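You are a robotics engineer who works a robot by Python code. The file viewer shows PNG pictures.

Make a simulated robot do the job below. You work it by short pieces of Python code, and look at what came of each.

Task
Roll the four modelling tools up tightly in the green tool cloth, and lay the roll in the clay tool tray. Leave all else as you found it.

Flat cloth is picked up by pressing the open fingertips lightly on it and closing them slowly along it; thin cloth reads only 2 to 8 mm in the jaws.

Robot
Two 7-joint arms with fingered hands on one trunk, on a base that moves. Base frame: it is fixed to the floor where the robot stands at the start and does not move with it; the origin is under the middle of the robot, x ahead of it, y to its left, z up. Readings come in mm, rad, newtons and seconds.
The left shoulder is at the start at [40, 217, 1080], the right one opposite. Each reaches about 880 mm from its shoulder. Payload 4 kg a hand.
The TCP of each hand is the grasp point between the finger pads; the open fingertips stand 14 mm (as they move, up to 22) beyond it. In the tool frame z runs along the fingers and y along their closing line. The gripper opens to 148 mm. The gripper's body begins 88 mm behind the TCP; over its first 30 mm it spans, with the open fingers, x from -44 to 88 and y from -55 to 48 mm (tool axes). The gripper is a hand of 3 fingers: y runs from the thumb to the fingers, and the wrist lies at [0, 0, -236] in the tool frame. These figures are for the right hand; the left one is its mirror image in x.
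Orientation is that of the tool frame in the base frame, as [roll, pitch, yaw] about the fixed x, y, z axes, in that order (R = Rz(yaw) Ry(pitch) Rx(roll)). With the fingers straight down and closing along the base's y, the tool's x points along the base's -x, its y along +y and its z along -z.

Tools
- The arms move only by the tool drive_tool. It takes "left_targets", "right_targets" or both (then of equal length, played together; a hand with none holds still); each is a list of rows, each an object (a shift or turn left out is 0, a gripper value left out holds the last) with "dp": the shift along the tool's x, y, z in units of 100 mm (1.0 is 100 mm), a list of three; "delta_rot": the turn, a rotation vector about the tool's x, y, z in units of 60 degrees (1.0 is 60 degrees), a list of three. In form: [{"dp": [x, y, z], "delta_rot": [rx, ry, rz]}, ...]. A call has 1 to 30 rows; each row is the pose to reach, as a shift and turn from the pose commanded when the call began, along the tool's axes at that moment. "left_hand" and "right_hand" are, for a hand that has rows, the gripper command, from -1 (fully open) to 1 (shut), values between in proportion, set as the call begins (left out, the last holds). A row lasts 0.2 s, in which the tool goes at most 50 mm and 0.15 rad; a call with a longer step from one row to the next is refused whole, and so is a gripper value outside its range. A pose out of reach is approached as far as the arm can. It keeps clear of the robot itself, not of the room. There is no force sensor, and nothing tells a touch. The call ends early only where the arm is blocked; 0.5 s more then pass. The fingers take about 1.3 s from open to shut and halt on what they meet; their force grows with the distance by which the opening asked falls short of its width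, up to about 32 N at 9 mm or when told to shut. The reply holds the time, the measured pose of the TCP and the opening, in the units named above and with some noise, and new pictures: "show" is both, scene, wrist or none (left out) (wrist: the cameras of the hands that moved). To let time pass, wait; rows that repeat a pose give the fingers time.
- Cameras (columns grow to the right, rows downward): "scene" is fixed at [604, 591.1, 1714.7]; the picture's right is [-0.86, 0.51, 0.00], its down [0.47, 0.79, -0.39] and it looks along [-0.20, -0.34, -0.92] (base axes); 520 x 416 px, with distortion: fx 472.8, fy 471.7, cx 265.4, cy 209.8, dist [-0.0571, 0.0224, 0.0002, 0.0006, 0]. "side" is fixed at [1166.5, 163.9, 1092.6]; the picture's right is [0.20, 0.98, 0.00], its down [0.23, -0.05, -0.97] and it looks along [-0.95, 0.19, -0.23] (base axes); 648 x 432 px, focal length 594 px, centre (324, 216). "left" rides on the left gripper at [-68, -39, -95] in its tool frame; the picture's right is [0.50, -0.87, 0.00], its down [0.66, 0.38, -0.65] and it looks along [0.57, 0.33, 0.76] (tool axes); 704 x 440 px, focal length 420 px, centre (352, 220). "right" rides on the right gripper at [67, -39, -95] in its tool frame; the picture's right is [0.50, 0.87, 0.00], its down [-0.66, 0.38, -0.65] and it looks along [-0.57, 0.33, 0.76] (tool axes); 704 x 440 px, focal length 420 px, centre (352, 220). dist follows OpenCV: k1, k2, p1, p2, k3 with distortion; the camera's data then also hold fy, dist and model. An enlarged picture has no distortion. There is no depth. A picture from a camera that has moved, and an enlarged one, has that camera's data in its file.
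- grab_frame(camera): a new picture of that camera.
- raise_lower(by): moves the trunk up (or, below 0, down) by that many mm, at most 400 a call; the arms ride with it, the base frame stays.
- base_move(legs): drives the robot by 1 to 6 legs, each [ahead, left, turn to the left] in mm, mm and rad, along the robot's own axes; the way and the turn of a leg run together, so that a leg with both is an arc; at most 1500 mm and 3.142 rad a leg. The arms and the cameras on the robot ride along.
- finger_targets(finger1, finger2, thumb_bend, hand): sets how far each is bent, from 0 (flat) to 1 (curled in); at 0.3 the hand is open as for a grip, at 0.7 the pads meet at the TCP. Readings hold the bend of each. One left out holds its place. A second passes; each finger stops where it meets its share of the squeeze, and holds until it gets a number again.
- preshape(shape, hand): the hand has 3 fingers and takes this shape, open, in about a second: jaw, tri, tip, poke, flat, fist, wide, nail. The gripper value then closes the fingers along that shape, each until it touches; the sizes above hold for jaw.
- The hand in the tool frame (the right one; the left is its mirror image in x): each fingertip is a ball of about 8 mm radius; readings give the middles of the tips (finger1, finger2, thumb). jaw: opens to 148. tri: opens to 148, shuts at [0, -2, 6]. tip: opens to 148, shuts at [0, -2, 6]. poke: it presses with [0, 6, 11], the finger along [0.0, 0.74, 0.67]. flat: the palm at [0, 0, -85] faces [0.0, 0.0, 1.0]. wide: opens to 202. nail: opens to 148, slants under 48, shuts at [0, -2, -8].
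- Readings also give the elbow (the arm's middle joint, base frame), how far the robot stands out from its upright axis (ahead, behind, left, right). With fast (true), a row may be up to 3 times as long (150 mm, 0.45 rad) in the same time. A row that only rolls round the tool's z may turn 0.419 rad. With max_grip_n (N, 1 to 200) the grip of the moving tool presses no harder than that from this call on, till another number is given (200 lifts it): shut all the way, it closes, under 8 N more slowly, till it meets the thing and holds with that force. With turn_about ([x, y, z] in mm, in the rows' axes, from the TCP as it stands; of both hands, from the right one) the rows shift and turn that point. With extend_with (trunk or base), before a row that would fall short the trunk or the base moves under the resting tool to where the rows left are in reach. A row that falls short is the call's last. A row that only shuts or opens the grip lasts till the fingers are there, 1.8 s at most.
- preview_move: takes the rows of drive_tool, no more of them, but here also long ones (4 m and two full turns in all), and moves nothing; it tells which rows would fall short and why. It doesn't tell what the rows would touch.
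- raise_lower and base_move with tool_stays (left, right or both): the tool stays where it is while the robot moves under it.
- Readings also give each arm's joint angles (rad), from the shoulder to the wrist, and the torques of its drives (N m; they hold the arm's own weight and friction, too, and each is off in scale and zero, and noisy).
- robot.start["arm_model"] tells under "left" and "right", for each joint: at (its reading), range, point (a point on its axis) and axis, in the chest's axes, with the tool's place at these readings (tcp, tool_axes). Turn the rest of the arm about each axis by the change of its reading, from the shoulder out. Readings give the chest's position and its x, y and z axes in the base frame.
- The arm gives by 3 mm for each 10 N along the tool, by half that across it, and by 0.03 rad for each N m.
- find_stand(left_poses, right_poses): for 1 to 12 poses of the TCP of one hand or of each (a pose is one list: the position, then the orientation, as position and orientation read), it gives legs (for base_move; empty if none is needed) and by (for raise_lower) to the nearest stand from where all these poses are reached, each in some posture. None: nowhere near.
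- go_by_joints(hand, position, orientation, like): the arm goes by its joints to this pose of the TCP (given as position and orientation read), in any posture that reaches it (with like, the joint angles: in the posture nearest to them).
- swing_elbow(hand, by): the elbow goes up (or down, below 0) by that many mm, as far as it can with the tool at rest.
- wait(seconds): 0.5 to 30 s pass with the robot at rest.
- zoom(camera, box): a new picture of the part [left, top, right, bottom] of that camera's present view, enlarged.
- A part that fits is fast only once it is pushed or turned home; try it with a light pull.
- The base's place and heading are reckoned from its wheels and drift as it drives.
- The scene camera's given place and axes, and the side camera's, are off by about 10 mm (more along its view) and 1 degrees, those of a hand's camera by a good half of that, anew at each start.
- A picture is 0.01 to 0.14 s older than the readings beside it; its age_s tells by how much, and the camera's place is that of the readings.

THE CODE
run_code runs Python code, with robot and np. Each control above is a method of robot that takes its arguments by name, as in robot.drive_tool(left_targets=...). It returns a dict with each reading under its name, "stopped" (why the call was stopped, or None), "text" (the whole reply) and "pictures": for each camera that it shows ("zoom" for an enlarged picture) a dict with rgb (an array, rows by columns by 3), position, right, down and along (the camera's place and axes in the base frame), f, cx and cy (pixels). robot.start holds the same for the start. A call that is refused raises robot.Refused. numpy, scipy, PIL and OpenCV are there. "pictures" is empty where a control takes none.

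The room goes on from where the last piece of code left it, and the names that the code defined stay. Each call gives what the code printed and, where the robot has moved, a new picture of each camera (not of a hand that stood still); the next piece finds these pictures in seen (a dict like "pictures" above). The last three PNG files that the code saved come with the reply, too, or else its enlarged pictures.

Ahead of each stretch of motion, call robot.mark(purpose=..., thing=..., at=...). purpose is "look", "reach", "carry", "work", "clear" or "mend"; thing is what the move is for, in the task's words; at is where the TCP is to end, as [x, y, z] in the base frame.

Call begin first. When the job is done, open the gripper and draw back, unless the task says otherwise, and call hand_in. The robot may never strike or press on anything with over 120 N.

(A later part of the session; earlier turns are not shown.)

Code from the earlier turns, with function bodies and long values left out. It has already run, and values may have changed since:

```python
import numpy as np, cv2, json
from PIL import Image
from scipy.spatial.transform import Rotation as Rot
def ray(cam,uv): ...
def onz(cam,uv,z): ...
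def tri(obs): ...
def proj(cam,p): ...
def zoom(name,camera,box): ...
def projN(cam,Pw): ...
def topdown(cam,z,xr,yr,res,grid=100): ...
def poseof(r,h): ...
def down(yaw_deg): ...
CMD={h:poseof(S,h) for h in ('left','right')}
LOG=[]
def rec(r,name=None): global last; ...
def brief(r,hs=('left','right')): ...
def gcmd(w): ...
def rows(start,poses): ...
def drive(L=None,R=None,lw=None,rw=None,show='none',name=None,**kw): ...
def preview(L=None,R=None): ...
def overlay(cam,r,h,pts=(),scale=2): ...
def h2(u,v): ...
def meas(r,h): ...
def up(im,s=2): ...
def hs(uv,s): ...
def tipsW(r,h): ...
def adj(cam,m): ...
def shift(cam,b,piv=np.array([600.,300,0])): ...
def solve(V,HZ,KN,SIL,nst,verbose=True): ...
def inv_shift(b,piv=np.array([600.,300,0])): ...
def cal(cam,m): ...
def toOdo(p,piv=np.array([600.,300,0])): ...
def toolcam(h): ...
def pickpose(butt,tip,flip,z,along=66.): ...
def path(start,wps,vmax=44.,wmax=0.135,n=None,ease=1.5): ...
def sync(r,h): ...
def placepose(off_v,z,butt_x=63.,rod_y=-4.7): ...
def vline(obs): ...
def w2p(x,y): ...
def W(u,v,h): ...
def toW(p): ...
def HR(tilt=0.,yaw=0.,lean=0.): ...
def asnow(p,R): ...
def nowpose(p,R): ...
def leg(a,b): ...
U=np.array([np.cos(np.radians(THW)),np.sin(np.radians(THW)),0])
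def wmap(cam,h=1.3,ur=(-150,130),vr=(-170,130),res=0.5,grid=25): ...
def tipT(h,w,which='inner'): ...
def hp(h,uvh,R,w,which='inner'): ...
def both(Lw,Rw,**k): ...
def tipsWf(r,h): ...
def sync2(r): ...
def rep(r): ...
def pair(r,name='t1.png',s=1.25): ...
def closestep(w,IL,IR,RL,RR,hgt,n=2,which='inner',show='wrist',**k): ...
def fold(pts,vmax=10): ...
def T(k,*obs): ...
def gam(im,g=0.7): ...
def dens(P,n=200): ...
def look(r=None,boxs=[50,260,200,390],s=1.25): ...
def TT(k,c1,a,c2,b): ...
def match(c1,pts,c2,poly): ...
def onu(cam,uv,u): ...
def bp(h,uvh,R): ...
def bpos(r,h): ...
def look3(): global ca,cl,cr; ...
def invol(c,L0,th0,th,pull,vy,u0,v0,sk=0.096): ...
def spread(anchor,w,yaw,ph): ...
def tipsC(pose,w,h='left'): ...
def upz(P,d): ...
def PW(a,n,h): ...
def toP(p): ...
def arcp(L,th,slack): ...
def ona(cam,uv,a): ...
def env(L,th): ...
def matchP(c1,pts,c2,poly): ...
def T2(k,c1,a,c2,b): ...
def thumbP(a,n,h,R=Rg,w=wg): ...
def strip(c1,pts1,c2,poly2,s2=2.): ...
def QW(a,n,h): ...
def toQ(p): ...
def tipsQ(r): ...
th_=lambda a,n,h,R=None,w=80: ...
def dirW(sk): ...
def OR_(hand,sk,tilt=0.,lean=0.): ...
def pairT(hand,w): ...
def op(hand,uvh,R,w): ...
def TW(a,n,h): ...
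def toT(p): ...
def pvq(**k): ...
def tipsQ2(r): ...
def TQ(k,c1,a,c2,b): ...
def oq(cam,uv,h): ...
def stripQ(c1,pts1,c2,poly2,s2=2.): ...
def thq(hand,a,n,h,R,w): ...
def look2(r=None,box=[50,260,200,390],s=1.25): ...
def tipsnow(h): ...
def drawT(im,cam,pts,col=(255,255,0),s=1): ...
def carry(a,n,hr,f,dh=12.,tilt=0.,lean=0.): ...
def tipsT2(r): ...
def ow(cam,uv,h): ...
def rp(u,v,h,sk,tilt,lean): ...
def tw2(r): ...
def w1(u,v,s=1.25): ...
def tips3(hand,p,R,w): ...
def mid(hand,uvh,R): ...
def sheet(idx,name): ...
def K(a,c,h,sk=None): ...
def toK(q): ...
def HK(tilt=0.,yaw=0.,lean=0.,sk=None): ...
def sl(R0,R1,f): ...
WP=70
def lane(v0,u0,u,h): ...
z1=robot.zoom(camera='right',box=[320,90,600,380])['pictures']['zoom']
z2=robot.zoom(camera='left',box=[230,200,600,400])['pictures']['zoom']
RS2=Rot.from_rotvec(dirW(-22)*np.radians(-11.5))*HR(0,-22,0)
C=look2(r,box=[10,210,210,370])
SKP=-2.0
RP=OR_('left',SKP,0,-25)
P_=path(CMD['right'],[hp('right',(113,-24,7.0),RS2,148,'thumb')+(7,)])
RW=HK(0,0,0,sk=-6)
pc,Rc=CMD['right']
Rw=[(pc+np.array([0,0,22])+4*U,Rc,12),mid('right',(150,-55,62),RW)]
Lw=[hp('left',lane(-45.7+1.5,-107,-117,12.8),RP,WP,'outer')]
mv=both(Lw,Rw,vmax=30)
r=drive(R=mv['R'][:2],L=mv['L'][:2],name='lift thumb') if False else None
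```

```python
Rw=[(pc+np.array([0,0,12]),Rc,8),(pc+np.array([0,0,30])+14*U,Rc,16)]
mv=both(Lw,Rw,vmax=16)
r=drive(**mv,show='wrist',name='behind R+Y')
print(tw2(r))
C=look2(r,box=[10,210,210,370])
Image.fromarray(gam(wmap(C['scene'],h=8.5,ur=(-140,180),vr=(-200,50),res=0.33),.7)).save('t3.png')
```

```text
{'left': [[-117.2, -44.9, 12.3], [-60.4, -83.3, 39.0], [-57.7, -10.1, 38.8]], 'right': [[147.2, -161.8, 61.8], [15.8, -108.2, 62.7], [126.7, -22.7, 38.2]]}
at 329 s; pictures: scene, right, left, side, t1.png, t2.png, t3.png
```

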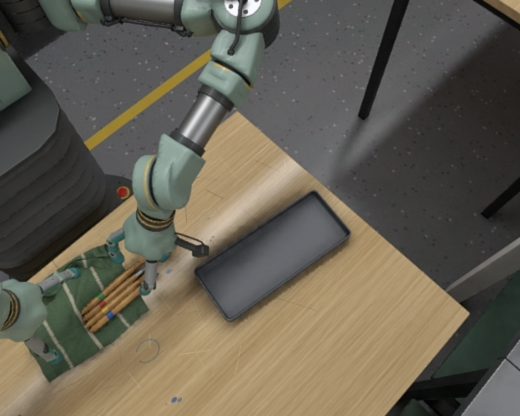

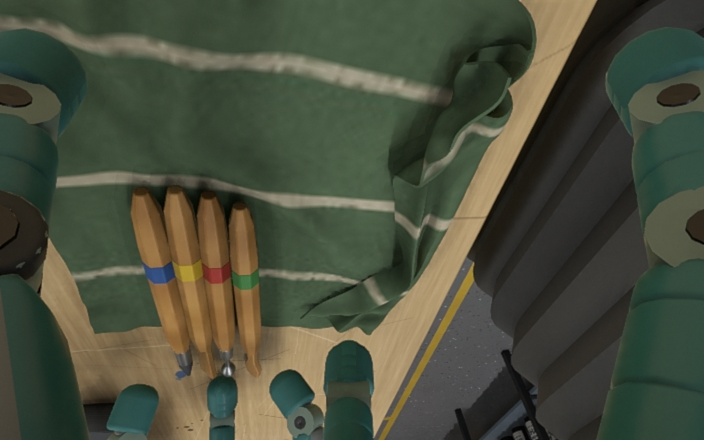

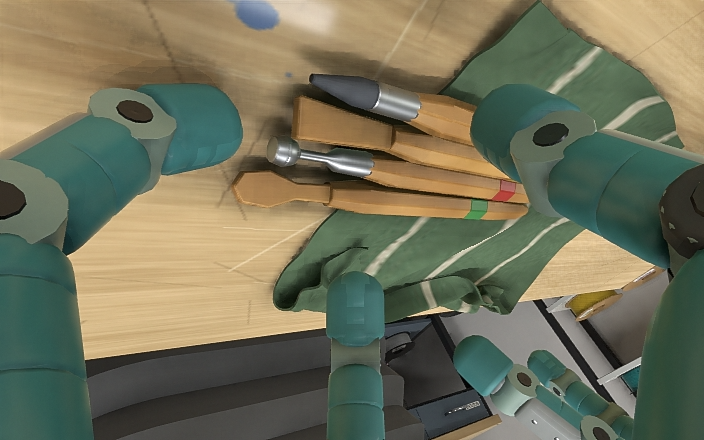

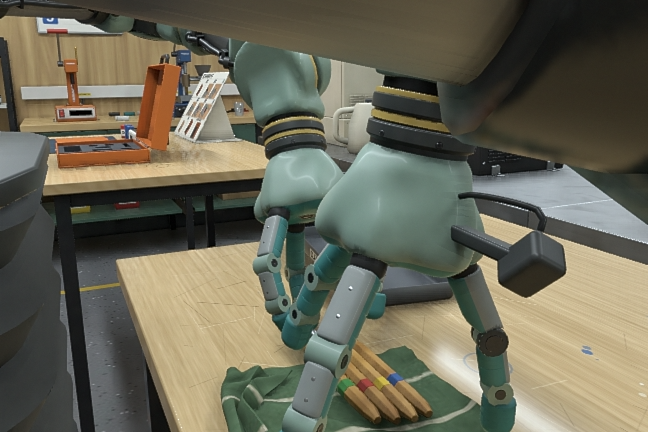

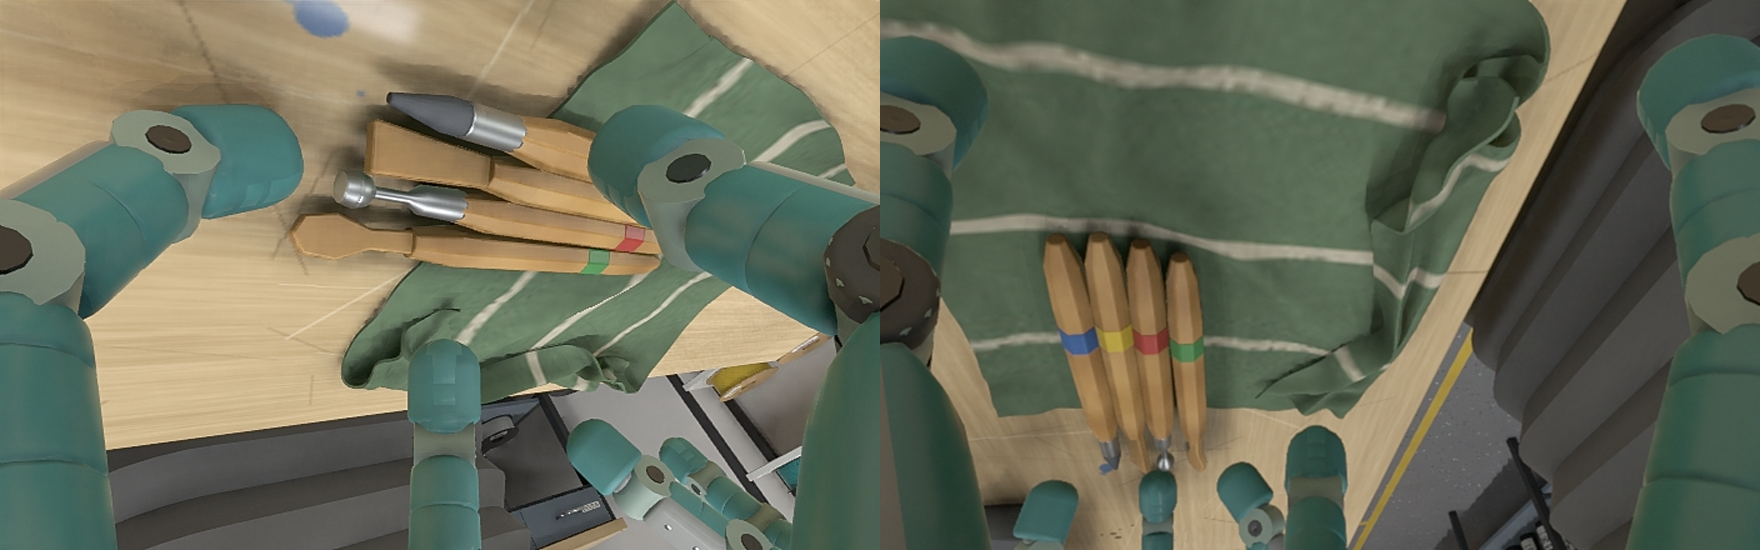

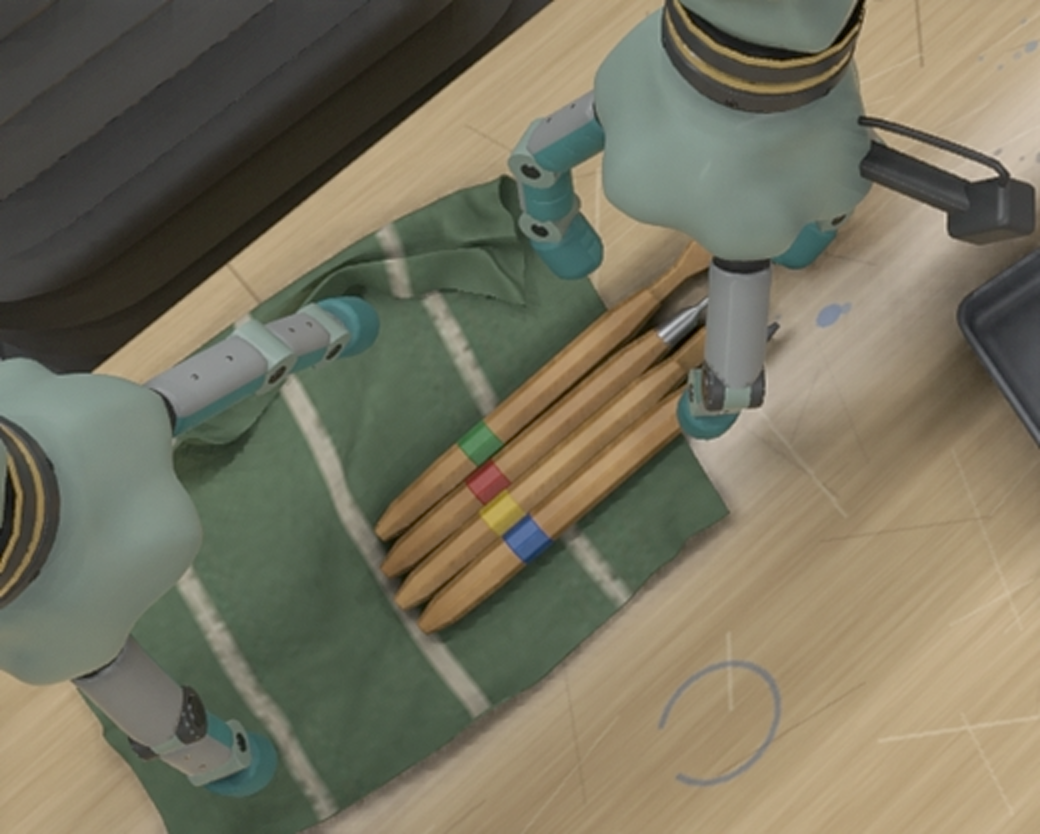

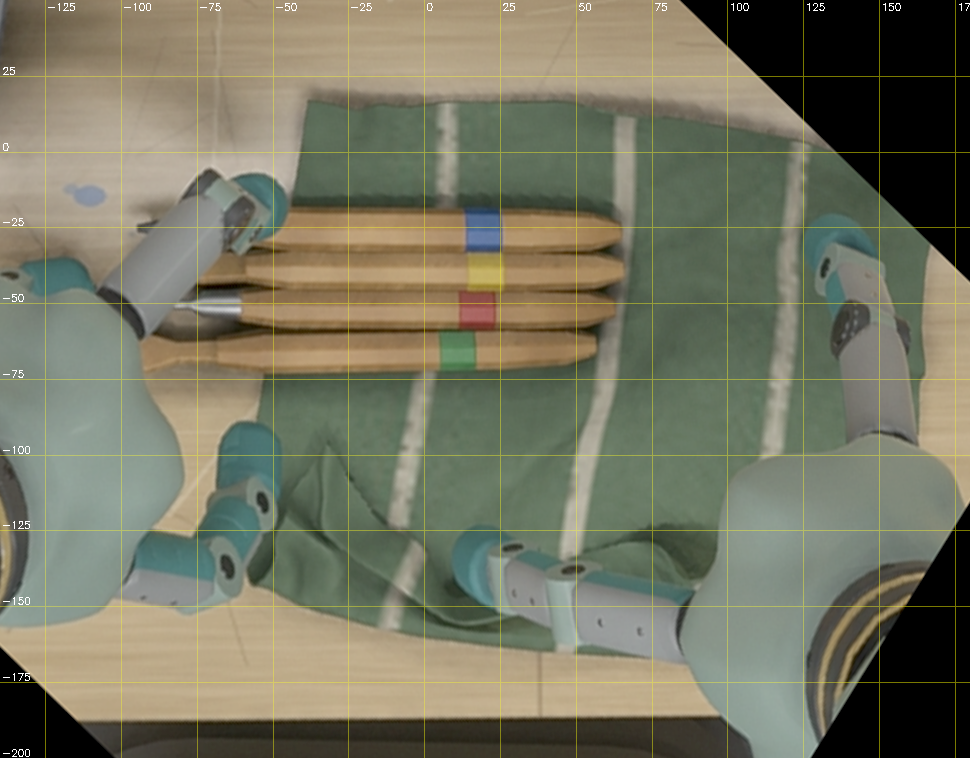

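```python
cL=C['left']; cS=C['scene']
for k,p in {'G tip':(291,237),'G neck':(414,244),'R ball':(354,190),'R fer':(466,210),'Y c1':(366,170),'Y c2':(369,121),'Y neck':(492,173),'B tip':(389,98),'B fer':(523,132)}.items():
    print(k,ow(cL,w1(*p),8.5))
for k,p in {'G butt':(380,534),'R butt':(386,571),'Y butt':(399,604),'B butt':(423,627),'G band':(479,443),'R band':(487,483),'Y band':(502,514),'B band':(527,540)}.items():
    print('scene',k,ow(cS,h2(*p),8.5))
for k,p in {'edgeL near':(605,308),'edgeL far':(690,440),'cornerL':(730,513),'hem s1':(622,602),'hem s2':(482,713),'hem s3':(327,818),'s1 at G':(490,412),'s2 at R':(378,565),'s3':(188,575),'edgeR':(105,738)}.items():
    print('scene',k,ow(cS,h2(*p),2))
```

```text
G tip [-104.1, -67.1, 8.5]
G neck [-68.5, -65.4, 8.5]
R ball [-94.1, -49.8, 8.5]
R fer [-59.0, -50.6, 8.5]
Y c1 [-93.7, -43.5, 8.5]
Y c2 [-98.5, -31.1, 8.5]
Y neck [-58.9, -37.1, 8.5]
B tip [-96.6, -24.8, 8.5]
B fer [-58.1, -23.7, 8.5]
scene G butt [55.9, -63.6, 8.5]
scene R butt [62.0, -51.4, 8.5]
scene Y butt [65.5, -38.7, 8.5]
scene B butt [64.1, -26.3, 8.5]
scene G band [11.0, -65.7, 8.5]
scene R band [17.6, -51.9, 8.5]
scene Y band [20.4, -39.1, 8.5]
scene B band [19.5, -25.4, 8.5]
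scene edgeL near [-52.6, -77.0, 2.0]
scene edgeL far [-44.4, -15.6, 2.0]
scene cornerL [-38.2, 15.5, 2.0]
scene hem s1 [9.2, 13.5, 2.0]
scene hem s2 [67.7, 9.8, 2.0]
scene hem s3 [126.8, 1.1, 2.0]
scene s1 at G [1.8, -74.9, 2.0]
scene s2 at R [63.8, -57.7, 2.0]
scene s3 [114.6, -102.0, 2.0]
scene edgeR [166.9, -74.7, 2.0]
at 329 s; pictures: none, as the robot has not moved
```

```python
Lw=[hp('left',(-100,-44.0,12.6),RP,WP,'outer')+(9,),hp('left',(-28.5,-44.6,12.6),RP,WP,'outer')+(11,)]
Rw=[mid('right',(175,-66,60),RW)]
PL=path(CMD['left'],Lw); PR=path(CMD['right'],Rw,n=6); PR=PR+[PR[-1]]*(len(PL)-len(PR))
print(len(PL),pvq(L=PL,R=PR))
robot.mark(purpose='mend',thing='modelling tools',at=[float(x) for x in Lw[-1][0]])
r=drive(L=PL,R=PR,rw=66,show='wrist',name='push R+Y')
print(tw2(r))
C=look2(r,box=[10,210,210,370])
Image.fromarray(gam(wmap(C['scene'],h=8.5,ur=(-140,200),vr=(-200,50),res=0.33),.7)).save('t3.png')
```

```text
10 every row is in reach
{'left': [[-29.0, -46.9, 12.2], [27.8, -85.3, 38.9], [30.6, -12.0, 38.7]], 'right': [[210.2, -91.3, 59.3], [140.0, -83.0, 58.1], [181.6, -25.6, 57.8]]}
at 332 s; pictures: scene, right, left, side, t1.png, t2.png, t3.png
```

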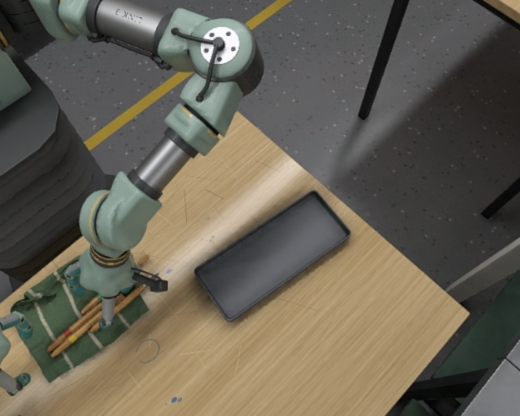

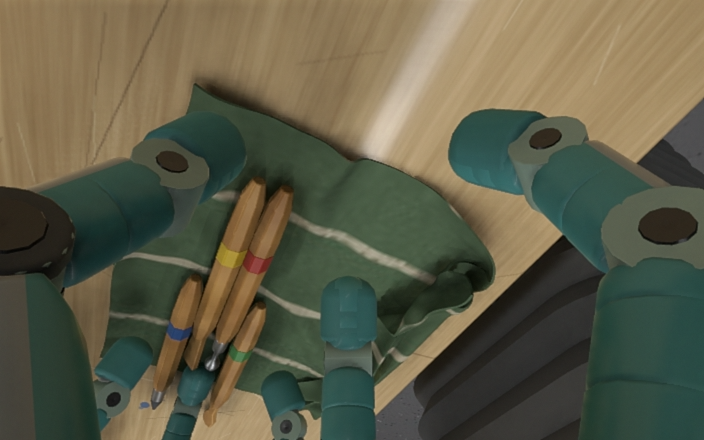

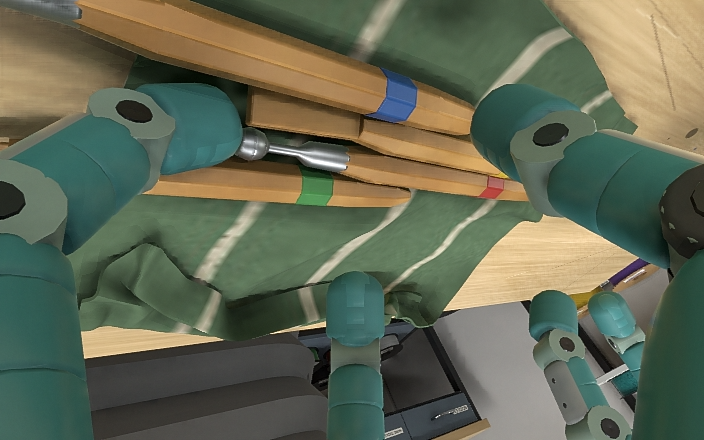

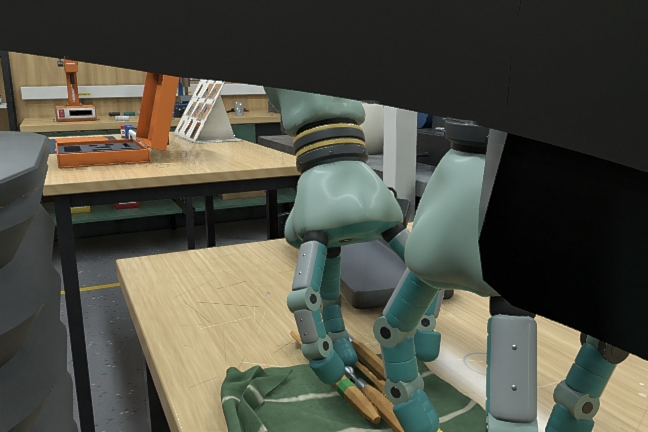

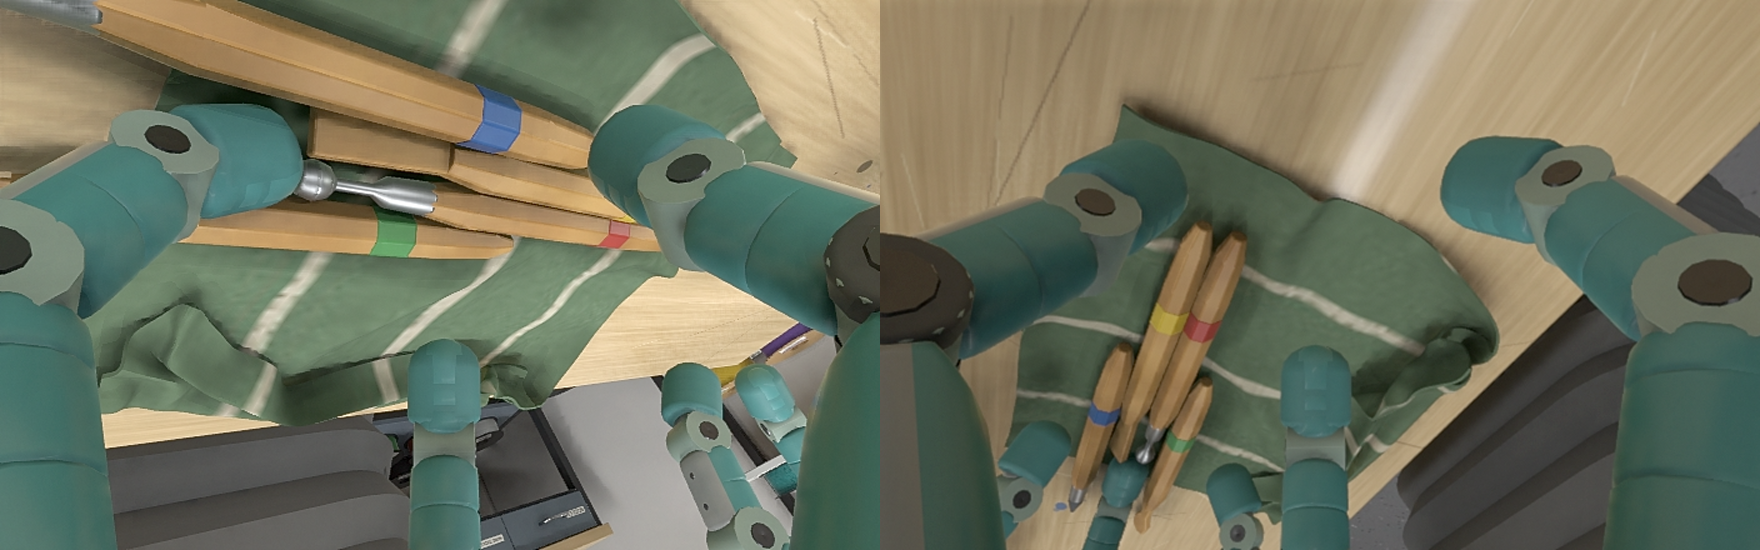

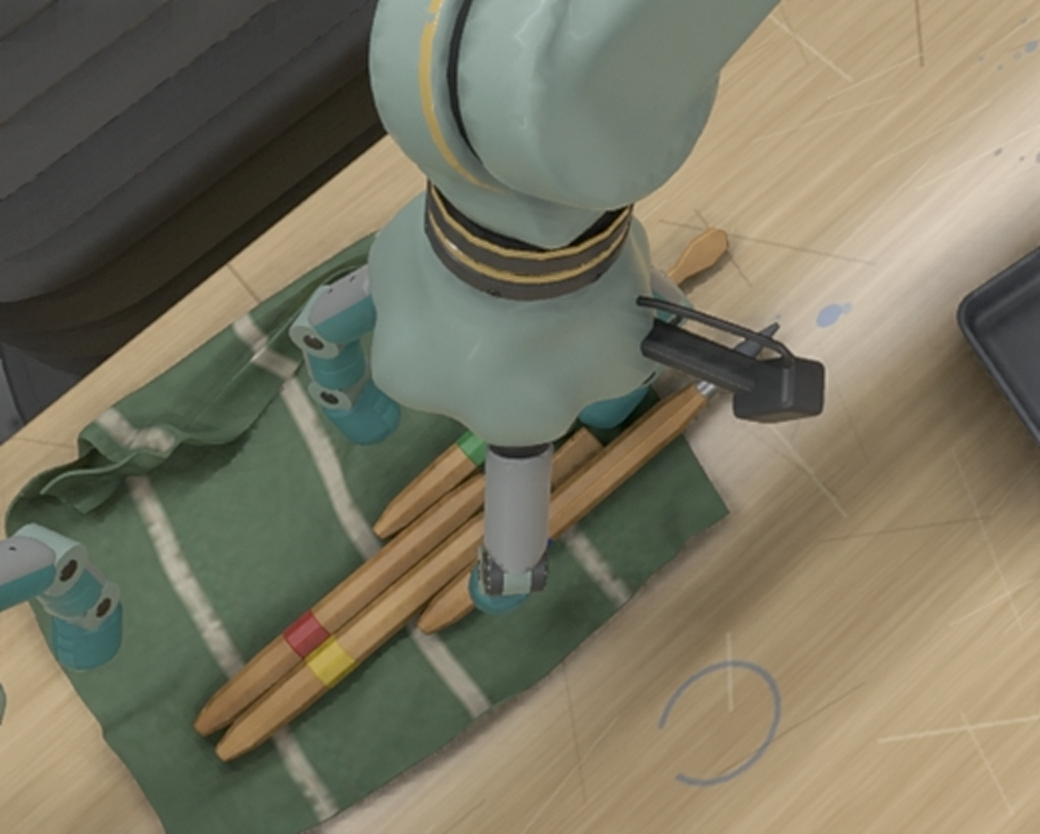

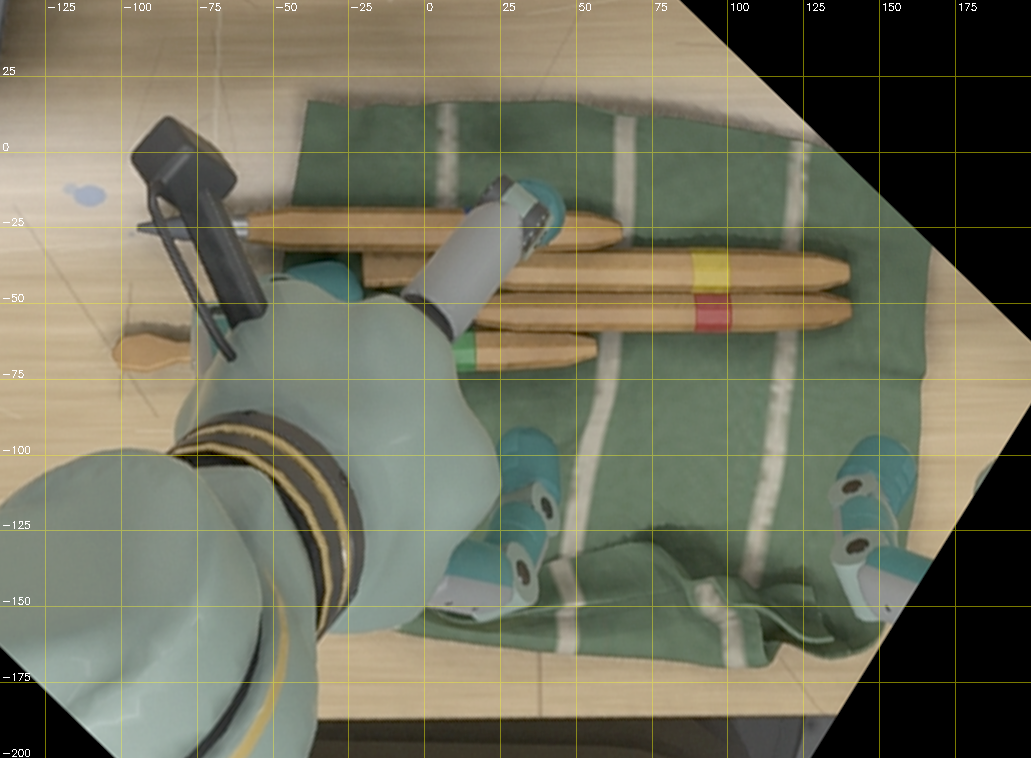

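```python
RP=OR_('left',0,0,-28)
Lw=[hp('left',(-42,-45,24),RP,WP,'outer')+(14,),hp('left',(-100,-62,30),RP,WP,'outer')+(32,),hp('left',(-121,-66,20),RP,WP,'outer')+(14,),
    hp('left',(-118,-66,12.6),RP,WP,'outer')+(7,)]
PL=path(CMD['left'],Lw); print(len(PL),pvq(L=PL))
robot.mark(purpose='mend',thing='modelling tools',at=[float(x) for x in Lw[-1][0]])
r=drive(L=PL,name='behind G'); t=tw2(r); print(t)
f=np.array(t['left'][0])
if abs(f[1]+67.2)<2 and 10.5<f[2]<14:
    Lw=[hp('left',(-106,-66,12.6),RP,WP,'outer')+(8,),hp('left',(-30.5,-64.3,12.6),RP,WP,'outer')+(11,)]
    PL=path(CMD['left'],Lw)
    robot.mark(purpose='mend',thing='modelling tools',at=[float(x) for x in Lw[-1][0]])
    r=drive(L=PL,show='wrist',name='push G'); print(tw2(r))
C=look2(r,box=[10,210,210,370])
Image.fromarray(gam(wmap(C['scene'],h=8.5,ur=(-140,200),vr=(-200,50),res=0.33),.7)).save('t3.png')
```

```text
8 every row is in reach
{'left': [[-119.4, -68.3, 12.6], [-63.0, -105.2, 42.1], [-62.3, -31.9, 42.1]], 'right': [[209.9, -91.0, 60.2], [139.7, -82.7, 58.9], [181.3, -25.4, 58.6]]}
{'left': [[-32.7, -64.8, 12.5], [23.8, -101.7, 41.9], [24.6, -28.4, 41.9]], 'right': [[210.4, -91.0, 60.0], [140.2, -82.8, 58.9], [181.8, -25.4, 58.5]]}
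at 337 s; pictures: scene, left, side, t1.png, t2.png, t3.png
```

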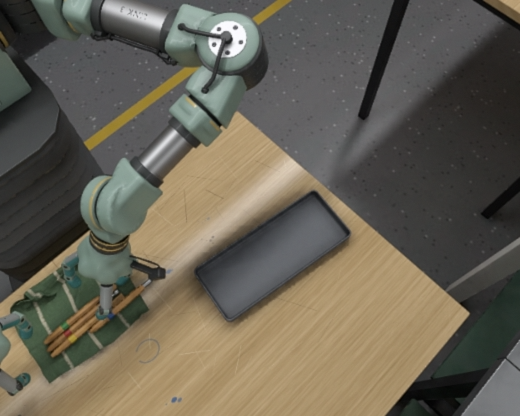

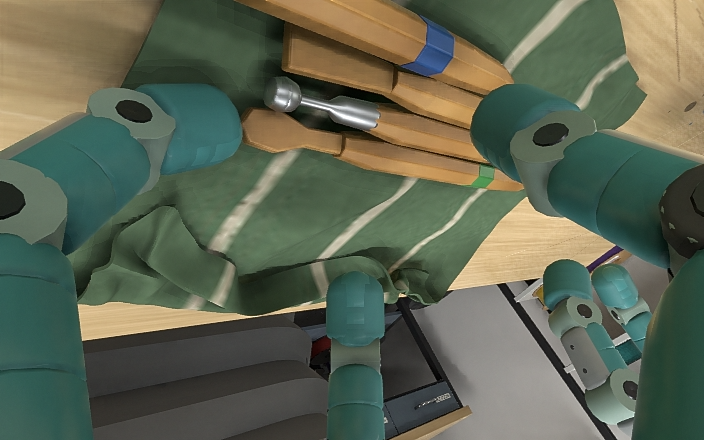

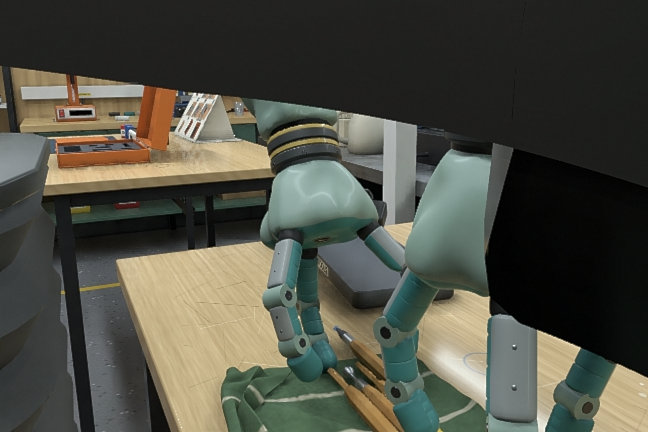

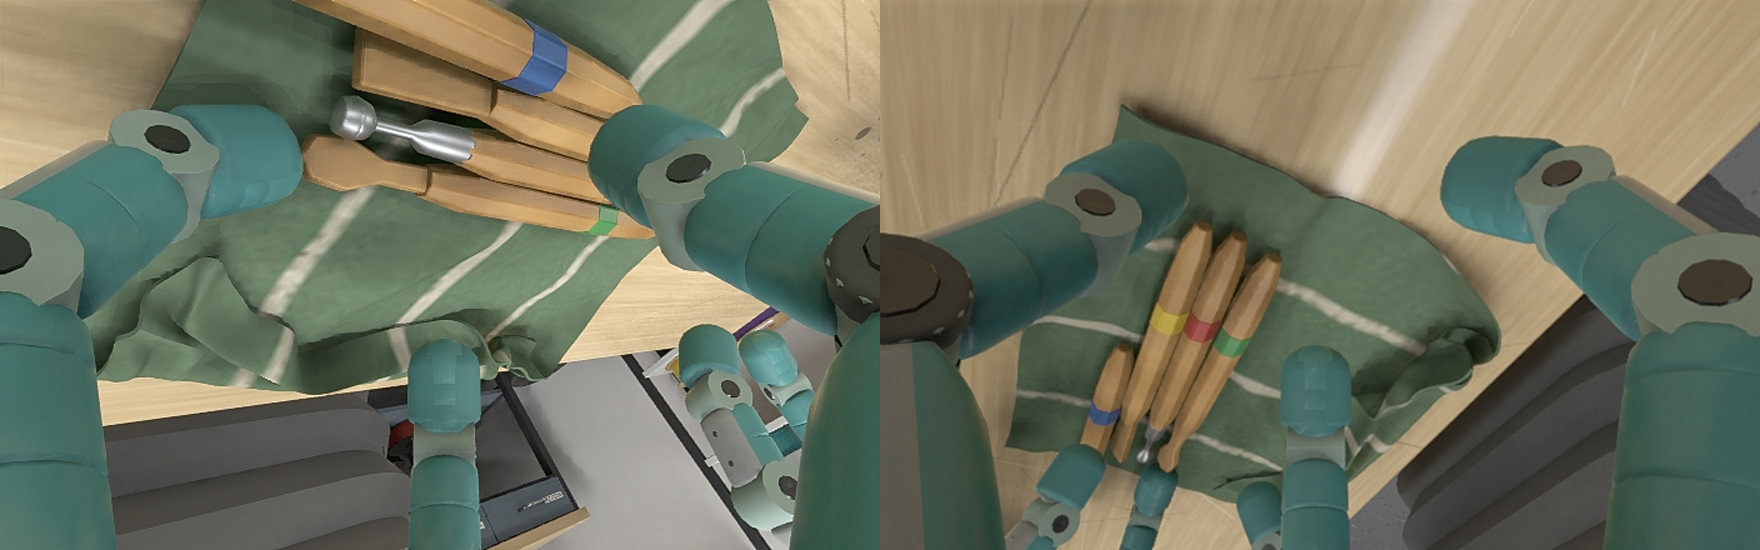

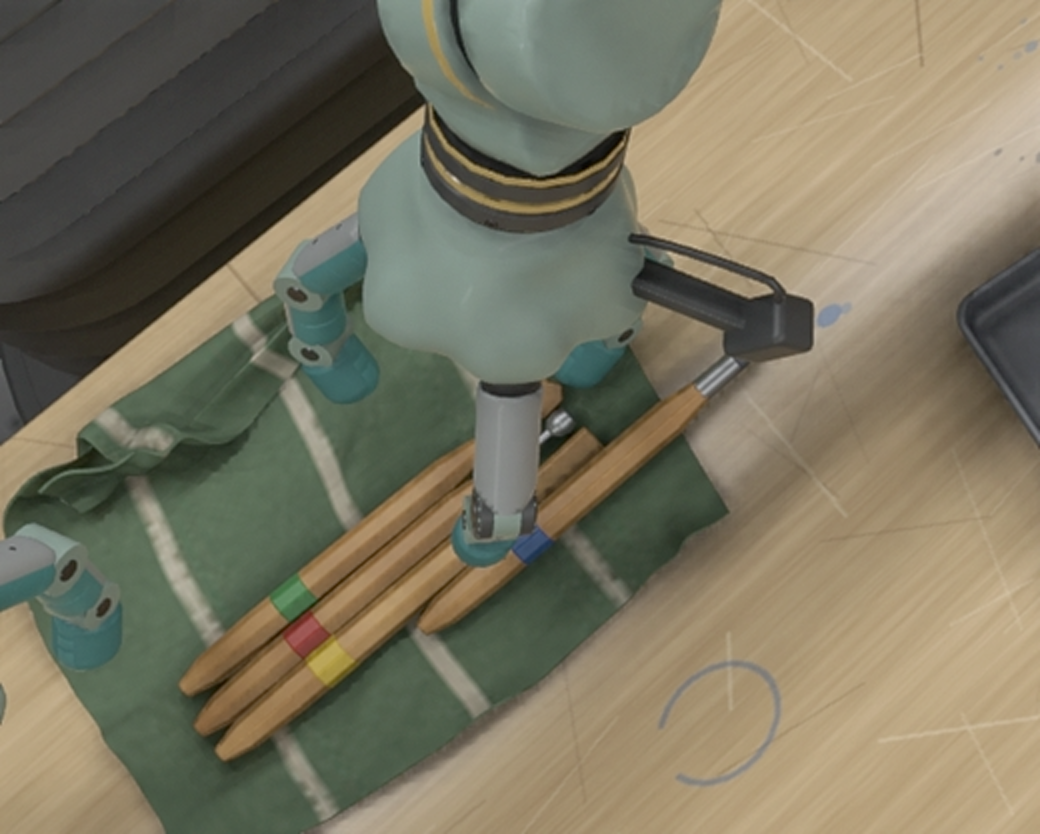

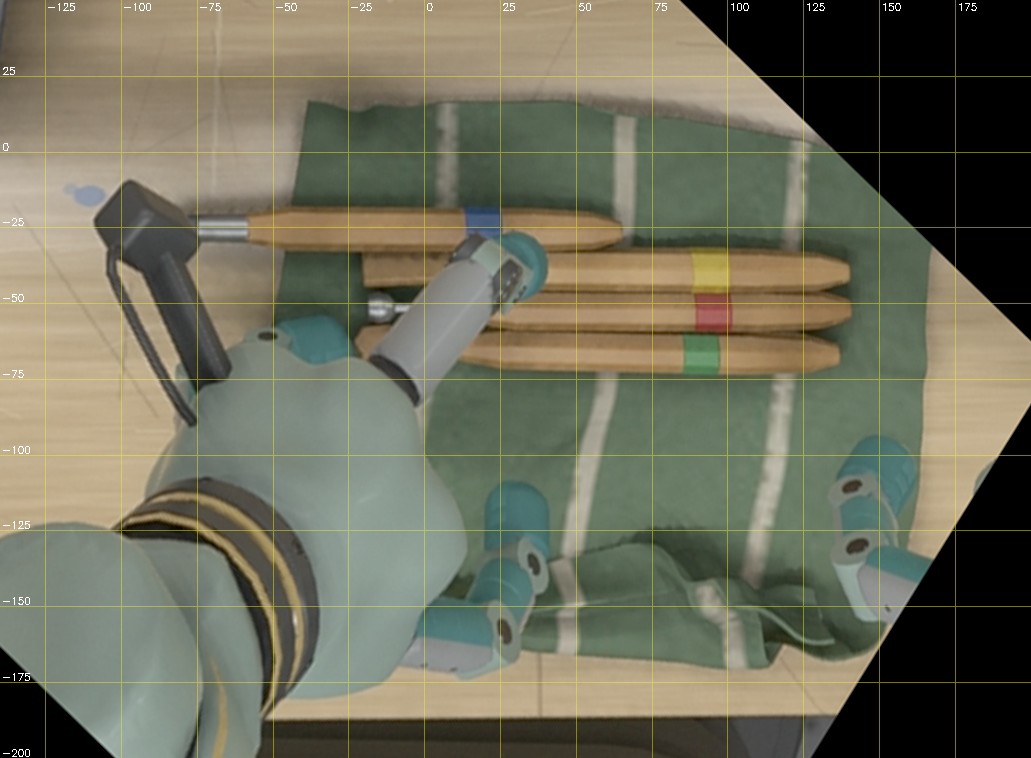

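```python
for i in (1,2,3,8,9,11,12,13,17,18,19,21,22,23,24,25):
    n,r_=LOG[i]
    print(i,n,r_['left_grip_width'],r_['left_fingertips'],{k:r_[k] for k in r_ if 'bend' in k and 'left' in k or 'shape' in k and 'left' in k},'TCP h',round(toW(meas(r_,'left')[0])[2],1))
print(LOG[12][1]['text'][:900]); print(LOG[9][1]['text'][:900])
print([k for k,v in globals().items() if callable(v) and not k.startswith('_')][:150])
```

```text
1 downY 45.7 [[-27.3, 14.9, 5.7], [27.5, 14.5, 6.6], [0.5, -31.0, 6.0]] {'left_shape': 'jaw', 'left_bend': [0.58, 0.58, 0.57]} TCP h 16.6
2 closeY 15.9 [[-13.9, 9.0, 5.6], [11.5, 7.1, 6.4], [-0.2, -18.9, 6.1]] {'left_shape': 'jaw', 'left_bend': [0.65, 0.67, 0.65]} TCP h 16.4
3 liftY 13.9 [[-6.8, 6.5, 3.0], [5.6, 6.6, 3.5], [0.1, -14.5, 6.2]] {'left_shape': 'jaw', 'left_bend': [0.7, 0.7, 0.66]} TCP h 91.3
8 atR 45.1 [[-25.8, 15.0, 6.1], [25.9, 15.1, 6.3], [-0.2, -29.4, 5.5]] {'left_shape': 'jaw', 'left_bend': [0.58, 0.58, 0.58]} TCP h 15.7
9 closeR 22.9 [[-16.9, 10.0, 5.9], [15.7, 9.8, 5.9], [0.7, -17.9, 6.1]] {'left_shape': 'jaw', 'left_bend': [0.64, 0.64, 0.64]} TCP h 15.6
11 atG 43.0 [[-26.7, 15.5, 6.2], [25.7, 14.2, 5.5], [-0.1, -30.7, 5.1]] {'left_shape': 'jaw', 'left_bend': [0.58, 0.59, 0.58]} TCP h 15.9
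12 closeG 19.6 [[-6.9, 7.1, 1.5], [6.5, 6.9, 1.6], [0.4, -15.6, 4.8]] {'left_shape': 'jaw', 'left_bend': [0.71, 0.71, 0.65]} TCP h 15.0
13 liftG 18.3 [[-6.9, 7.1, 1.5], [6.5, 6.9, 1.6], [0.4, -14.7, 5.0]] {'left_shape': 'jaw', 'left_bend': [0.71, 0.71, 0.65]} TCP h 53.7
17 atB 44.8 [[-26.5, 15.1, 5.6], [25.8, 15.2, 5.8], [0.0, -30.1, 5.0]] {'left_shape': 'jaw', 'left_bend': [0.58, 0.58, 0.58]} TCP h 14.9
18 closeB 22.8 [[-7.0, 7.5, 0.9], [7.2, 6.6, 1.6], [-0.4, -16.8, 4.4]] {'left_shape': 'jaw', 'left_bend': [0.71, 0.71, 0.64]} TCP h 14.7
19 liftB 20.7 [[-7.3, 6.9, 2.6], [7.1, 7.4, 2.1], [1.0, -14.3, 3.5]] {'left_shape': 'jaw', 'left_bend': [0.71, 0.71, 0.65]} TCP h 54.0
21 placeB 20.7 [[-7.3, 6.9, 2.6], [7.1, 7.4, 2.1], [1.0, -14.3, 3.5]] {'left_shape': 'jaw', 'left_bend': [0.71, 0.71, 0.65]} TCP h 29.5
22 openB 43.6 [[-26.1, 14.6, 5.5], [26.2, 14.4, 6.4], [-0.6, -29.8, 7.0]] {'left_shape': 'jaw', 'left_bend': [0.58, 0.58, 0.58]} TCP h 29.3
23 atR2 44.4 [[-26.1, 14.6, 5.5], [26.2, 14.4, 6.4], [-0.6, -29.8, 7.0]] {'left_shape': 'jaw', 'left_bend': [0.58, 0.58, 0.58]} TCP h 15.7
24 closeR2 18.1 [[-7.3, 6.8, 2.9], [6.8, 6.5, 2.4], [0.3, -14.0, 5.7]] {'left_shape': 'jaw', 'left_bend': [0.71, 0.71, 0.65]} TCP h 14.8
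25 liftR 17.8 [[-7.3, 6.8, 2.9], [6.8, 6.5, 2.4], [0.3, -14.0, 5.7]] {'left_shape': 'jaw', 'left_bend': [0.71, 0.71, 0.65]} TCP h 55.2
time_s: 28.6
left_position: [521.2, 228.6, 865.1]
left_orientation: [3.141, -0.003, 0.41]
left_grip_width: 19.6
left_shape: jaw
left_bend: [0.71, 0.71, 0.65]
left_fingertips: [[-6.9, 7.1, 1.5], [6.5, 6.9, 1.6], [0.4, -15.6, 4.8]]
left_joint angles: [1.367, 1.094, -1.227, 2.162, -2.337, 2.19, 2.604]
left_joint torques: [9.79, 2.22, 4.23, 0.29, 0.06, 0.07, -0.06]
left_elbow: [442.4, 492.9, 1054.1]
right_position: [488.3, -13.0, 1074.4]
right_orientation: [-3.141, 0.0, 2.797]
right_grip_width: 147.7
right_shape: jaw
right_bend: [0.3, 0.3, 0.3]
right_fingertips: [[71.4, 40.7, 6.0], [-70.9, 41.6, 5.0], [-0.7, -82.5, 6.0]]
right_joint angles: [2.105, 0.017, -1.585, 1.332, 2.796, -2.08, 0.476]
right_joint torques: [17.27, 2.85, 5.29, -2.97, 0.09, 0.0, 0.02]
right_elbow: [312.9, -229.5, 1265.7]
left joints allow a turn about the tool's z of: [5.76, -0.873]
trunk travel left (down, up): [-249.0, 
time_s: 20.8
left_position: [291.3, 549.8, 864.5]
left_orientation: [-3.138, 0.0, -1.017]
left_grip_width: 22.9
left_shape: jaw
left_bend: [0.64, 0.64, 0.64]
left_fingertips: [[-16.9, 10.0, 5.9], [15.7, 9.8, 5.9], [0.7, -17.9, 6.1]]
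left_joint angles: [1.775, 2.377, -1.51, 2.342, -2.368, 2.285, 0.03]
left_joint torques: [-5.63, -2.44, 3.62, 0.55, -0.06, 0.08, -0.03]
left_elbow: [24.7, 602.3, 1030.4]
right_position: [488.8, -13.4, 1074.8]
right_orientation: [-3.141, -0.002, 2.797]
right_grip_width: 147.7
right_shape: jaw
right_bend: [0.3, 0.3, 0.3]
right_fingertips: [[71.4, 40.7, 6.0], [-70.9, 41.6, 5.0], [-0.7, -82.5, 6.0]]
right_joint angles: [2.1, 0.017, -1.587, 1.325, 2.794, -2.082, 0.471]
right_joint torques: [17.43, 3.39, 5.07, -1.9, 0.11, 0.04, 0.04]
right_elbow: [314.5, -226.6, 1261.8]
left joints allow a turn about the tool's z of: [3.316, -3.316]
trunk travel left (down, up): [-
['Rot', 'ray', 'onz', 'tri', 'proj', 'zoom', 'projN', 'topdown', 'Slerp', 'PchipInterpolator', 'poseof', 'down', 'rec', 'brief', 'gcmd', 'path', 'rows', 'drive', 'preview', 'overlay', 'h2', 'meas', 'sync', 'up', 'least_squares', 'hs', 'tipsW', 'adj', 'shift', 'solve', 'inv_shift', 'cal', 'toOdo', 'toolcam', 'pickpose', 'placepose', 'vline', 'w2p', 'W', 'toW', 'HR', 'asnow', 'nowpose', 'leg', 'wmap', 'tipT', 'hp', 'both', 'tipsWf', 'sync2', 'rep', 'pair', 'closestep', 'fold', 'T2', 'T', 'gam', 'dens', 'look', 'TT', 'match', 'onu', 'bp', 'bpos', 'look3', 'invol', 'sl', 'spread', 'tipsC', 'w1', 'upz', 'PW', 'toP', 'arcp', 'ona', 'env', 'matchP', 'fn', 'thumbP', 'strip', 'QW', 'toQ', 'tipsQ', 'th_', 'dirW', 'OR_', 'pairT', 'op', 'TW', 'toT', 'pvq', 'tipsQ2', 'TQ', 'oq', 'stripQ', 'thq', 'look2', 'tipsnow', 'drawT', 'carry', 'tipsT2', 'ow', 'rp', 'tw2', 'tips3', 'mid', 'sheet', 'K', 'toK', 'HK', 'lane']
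at 337 s; pictures: none, as the robot has not moved
```

```python
import linecache
keys=[k for k in linecache.cache if not k.startswith('/')]
WS=70; R0s=HK(0,0,0,sk=-1); R1s=HK(0,0,0,sk=-6)
RB=HK(0,0,0,sk=-0.6); WB=36
Rw=[hp('right',(84,-20,36),R0s,WS,'thumb'),hp('right',(79,-20,26),R0s,WS,'thumb')+(12,)]
Lw=[hp('left',(-44,-64,24),RP,WP,'outer')+(14,),mid('left',(-62,-36,52),RB)]
mv=both(Lw,Rw,vmax=30); print(len(mv['L']),pvq(**mv))
for a,b in zip(mv['L'],mv['R']): print(toW(a[0]).round(0),toW(b[0]).round(0),np.linalg.norm(a[0]-b[0]).round(0))
```

```text
8 every row is in reach
[  1. -64.  41.] [169. -66.  66.] 169.0
[ -9. -64.  49.] [151. -65.  65.] 160.0
[-24. -61.  53.] [132. -64.  62.] 157.0
[-39. -57.  55.] [113. -64.  58.] 152.0
[-51. -52.  57.] [ 96. -63.  50.] 147.0
[-59. -46.  58.] [ 82. -63.  41.] 143.0
[-62. -39.  58.] [ 79. -63.  34.] 145.0
[-62. -36.  58.] [ 78. -63.  32.] 145.0
at 337 s; pictures: scene, side
```

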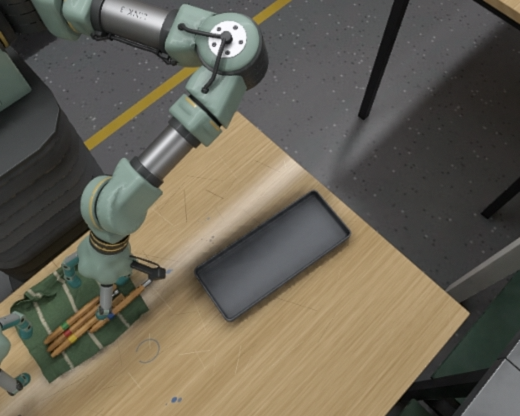

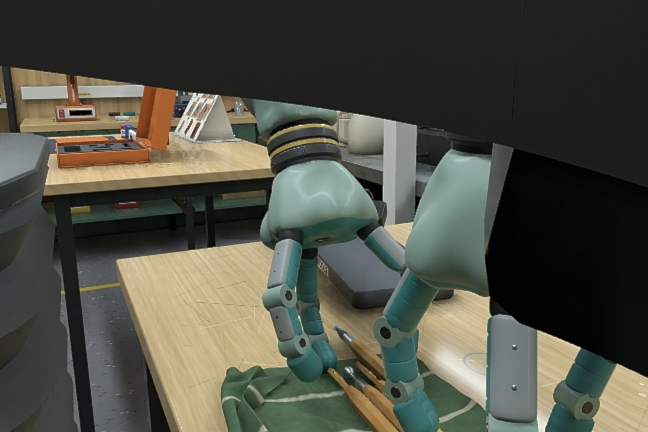

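```python
robot.mark(purpose='mend',thing='modelling tools',at=[float(x) for x in Rw[-1][0]])
r=drive(**mv,rw=WS,max_grip_n=200,show='wrist',name='over row'); print(tw2(r),r['right_grip_width'])
C=look2(r,box=[10,210,210,370])
Image.fromarray(gam(wmap(C['right'],h=8.5,ur=(-60,190),vr=(-180,30),res=0.25),.7)).save('t3.png')
```

```text
{'left': [[-98.6, -58.7, 53.2], [-25.0, -59.5, 52.8], [-60.5, 4.6, 52.4]], 'right': [[115.9, -84.6, 25.9], [42.5, -83.1, 26.2], [80.8, -20.6, 26.1]]} 69.7
at 339 s; pictures: scene, right, left, side, t1.png, t2.png, t3.png
```

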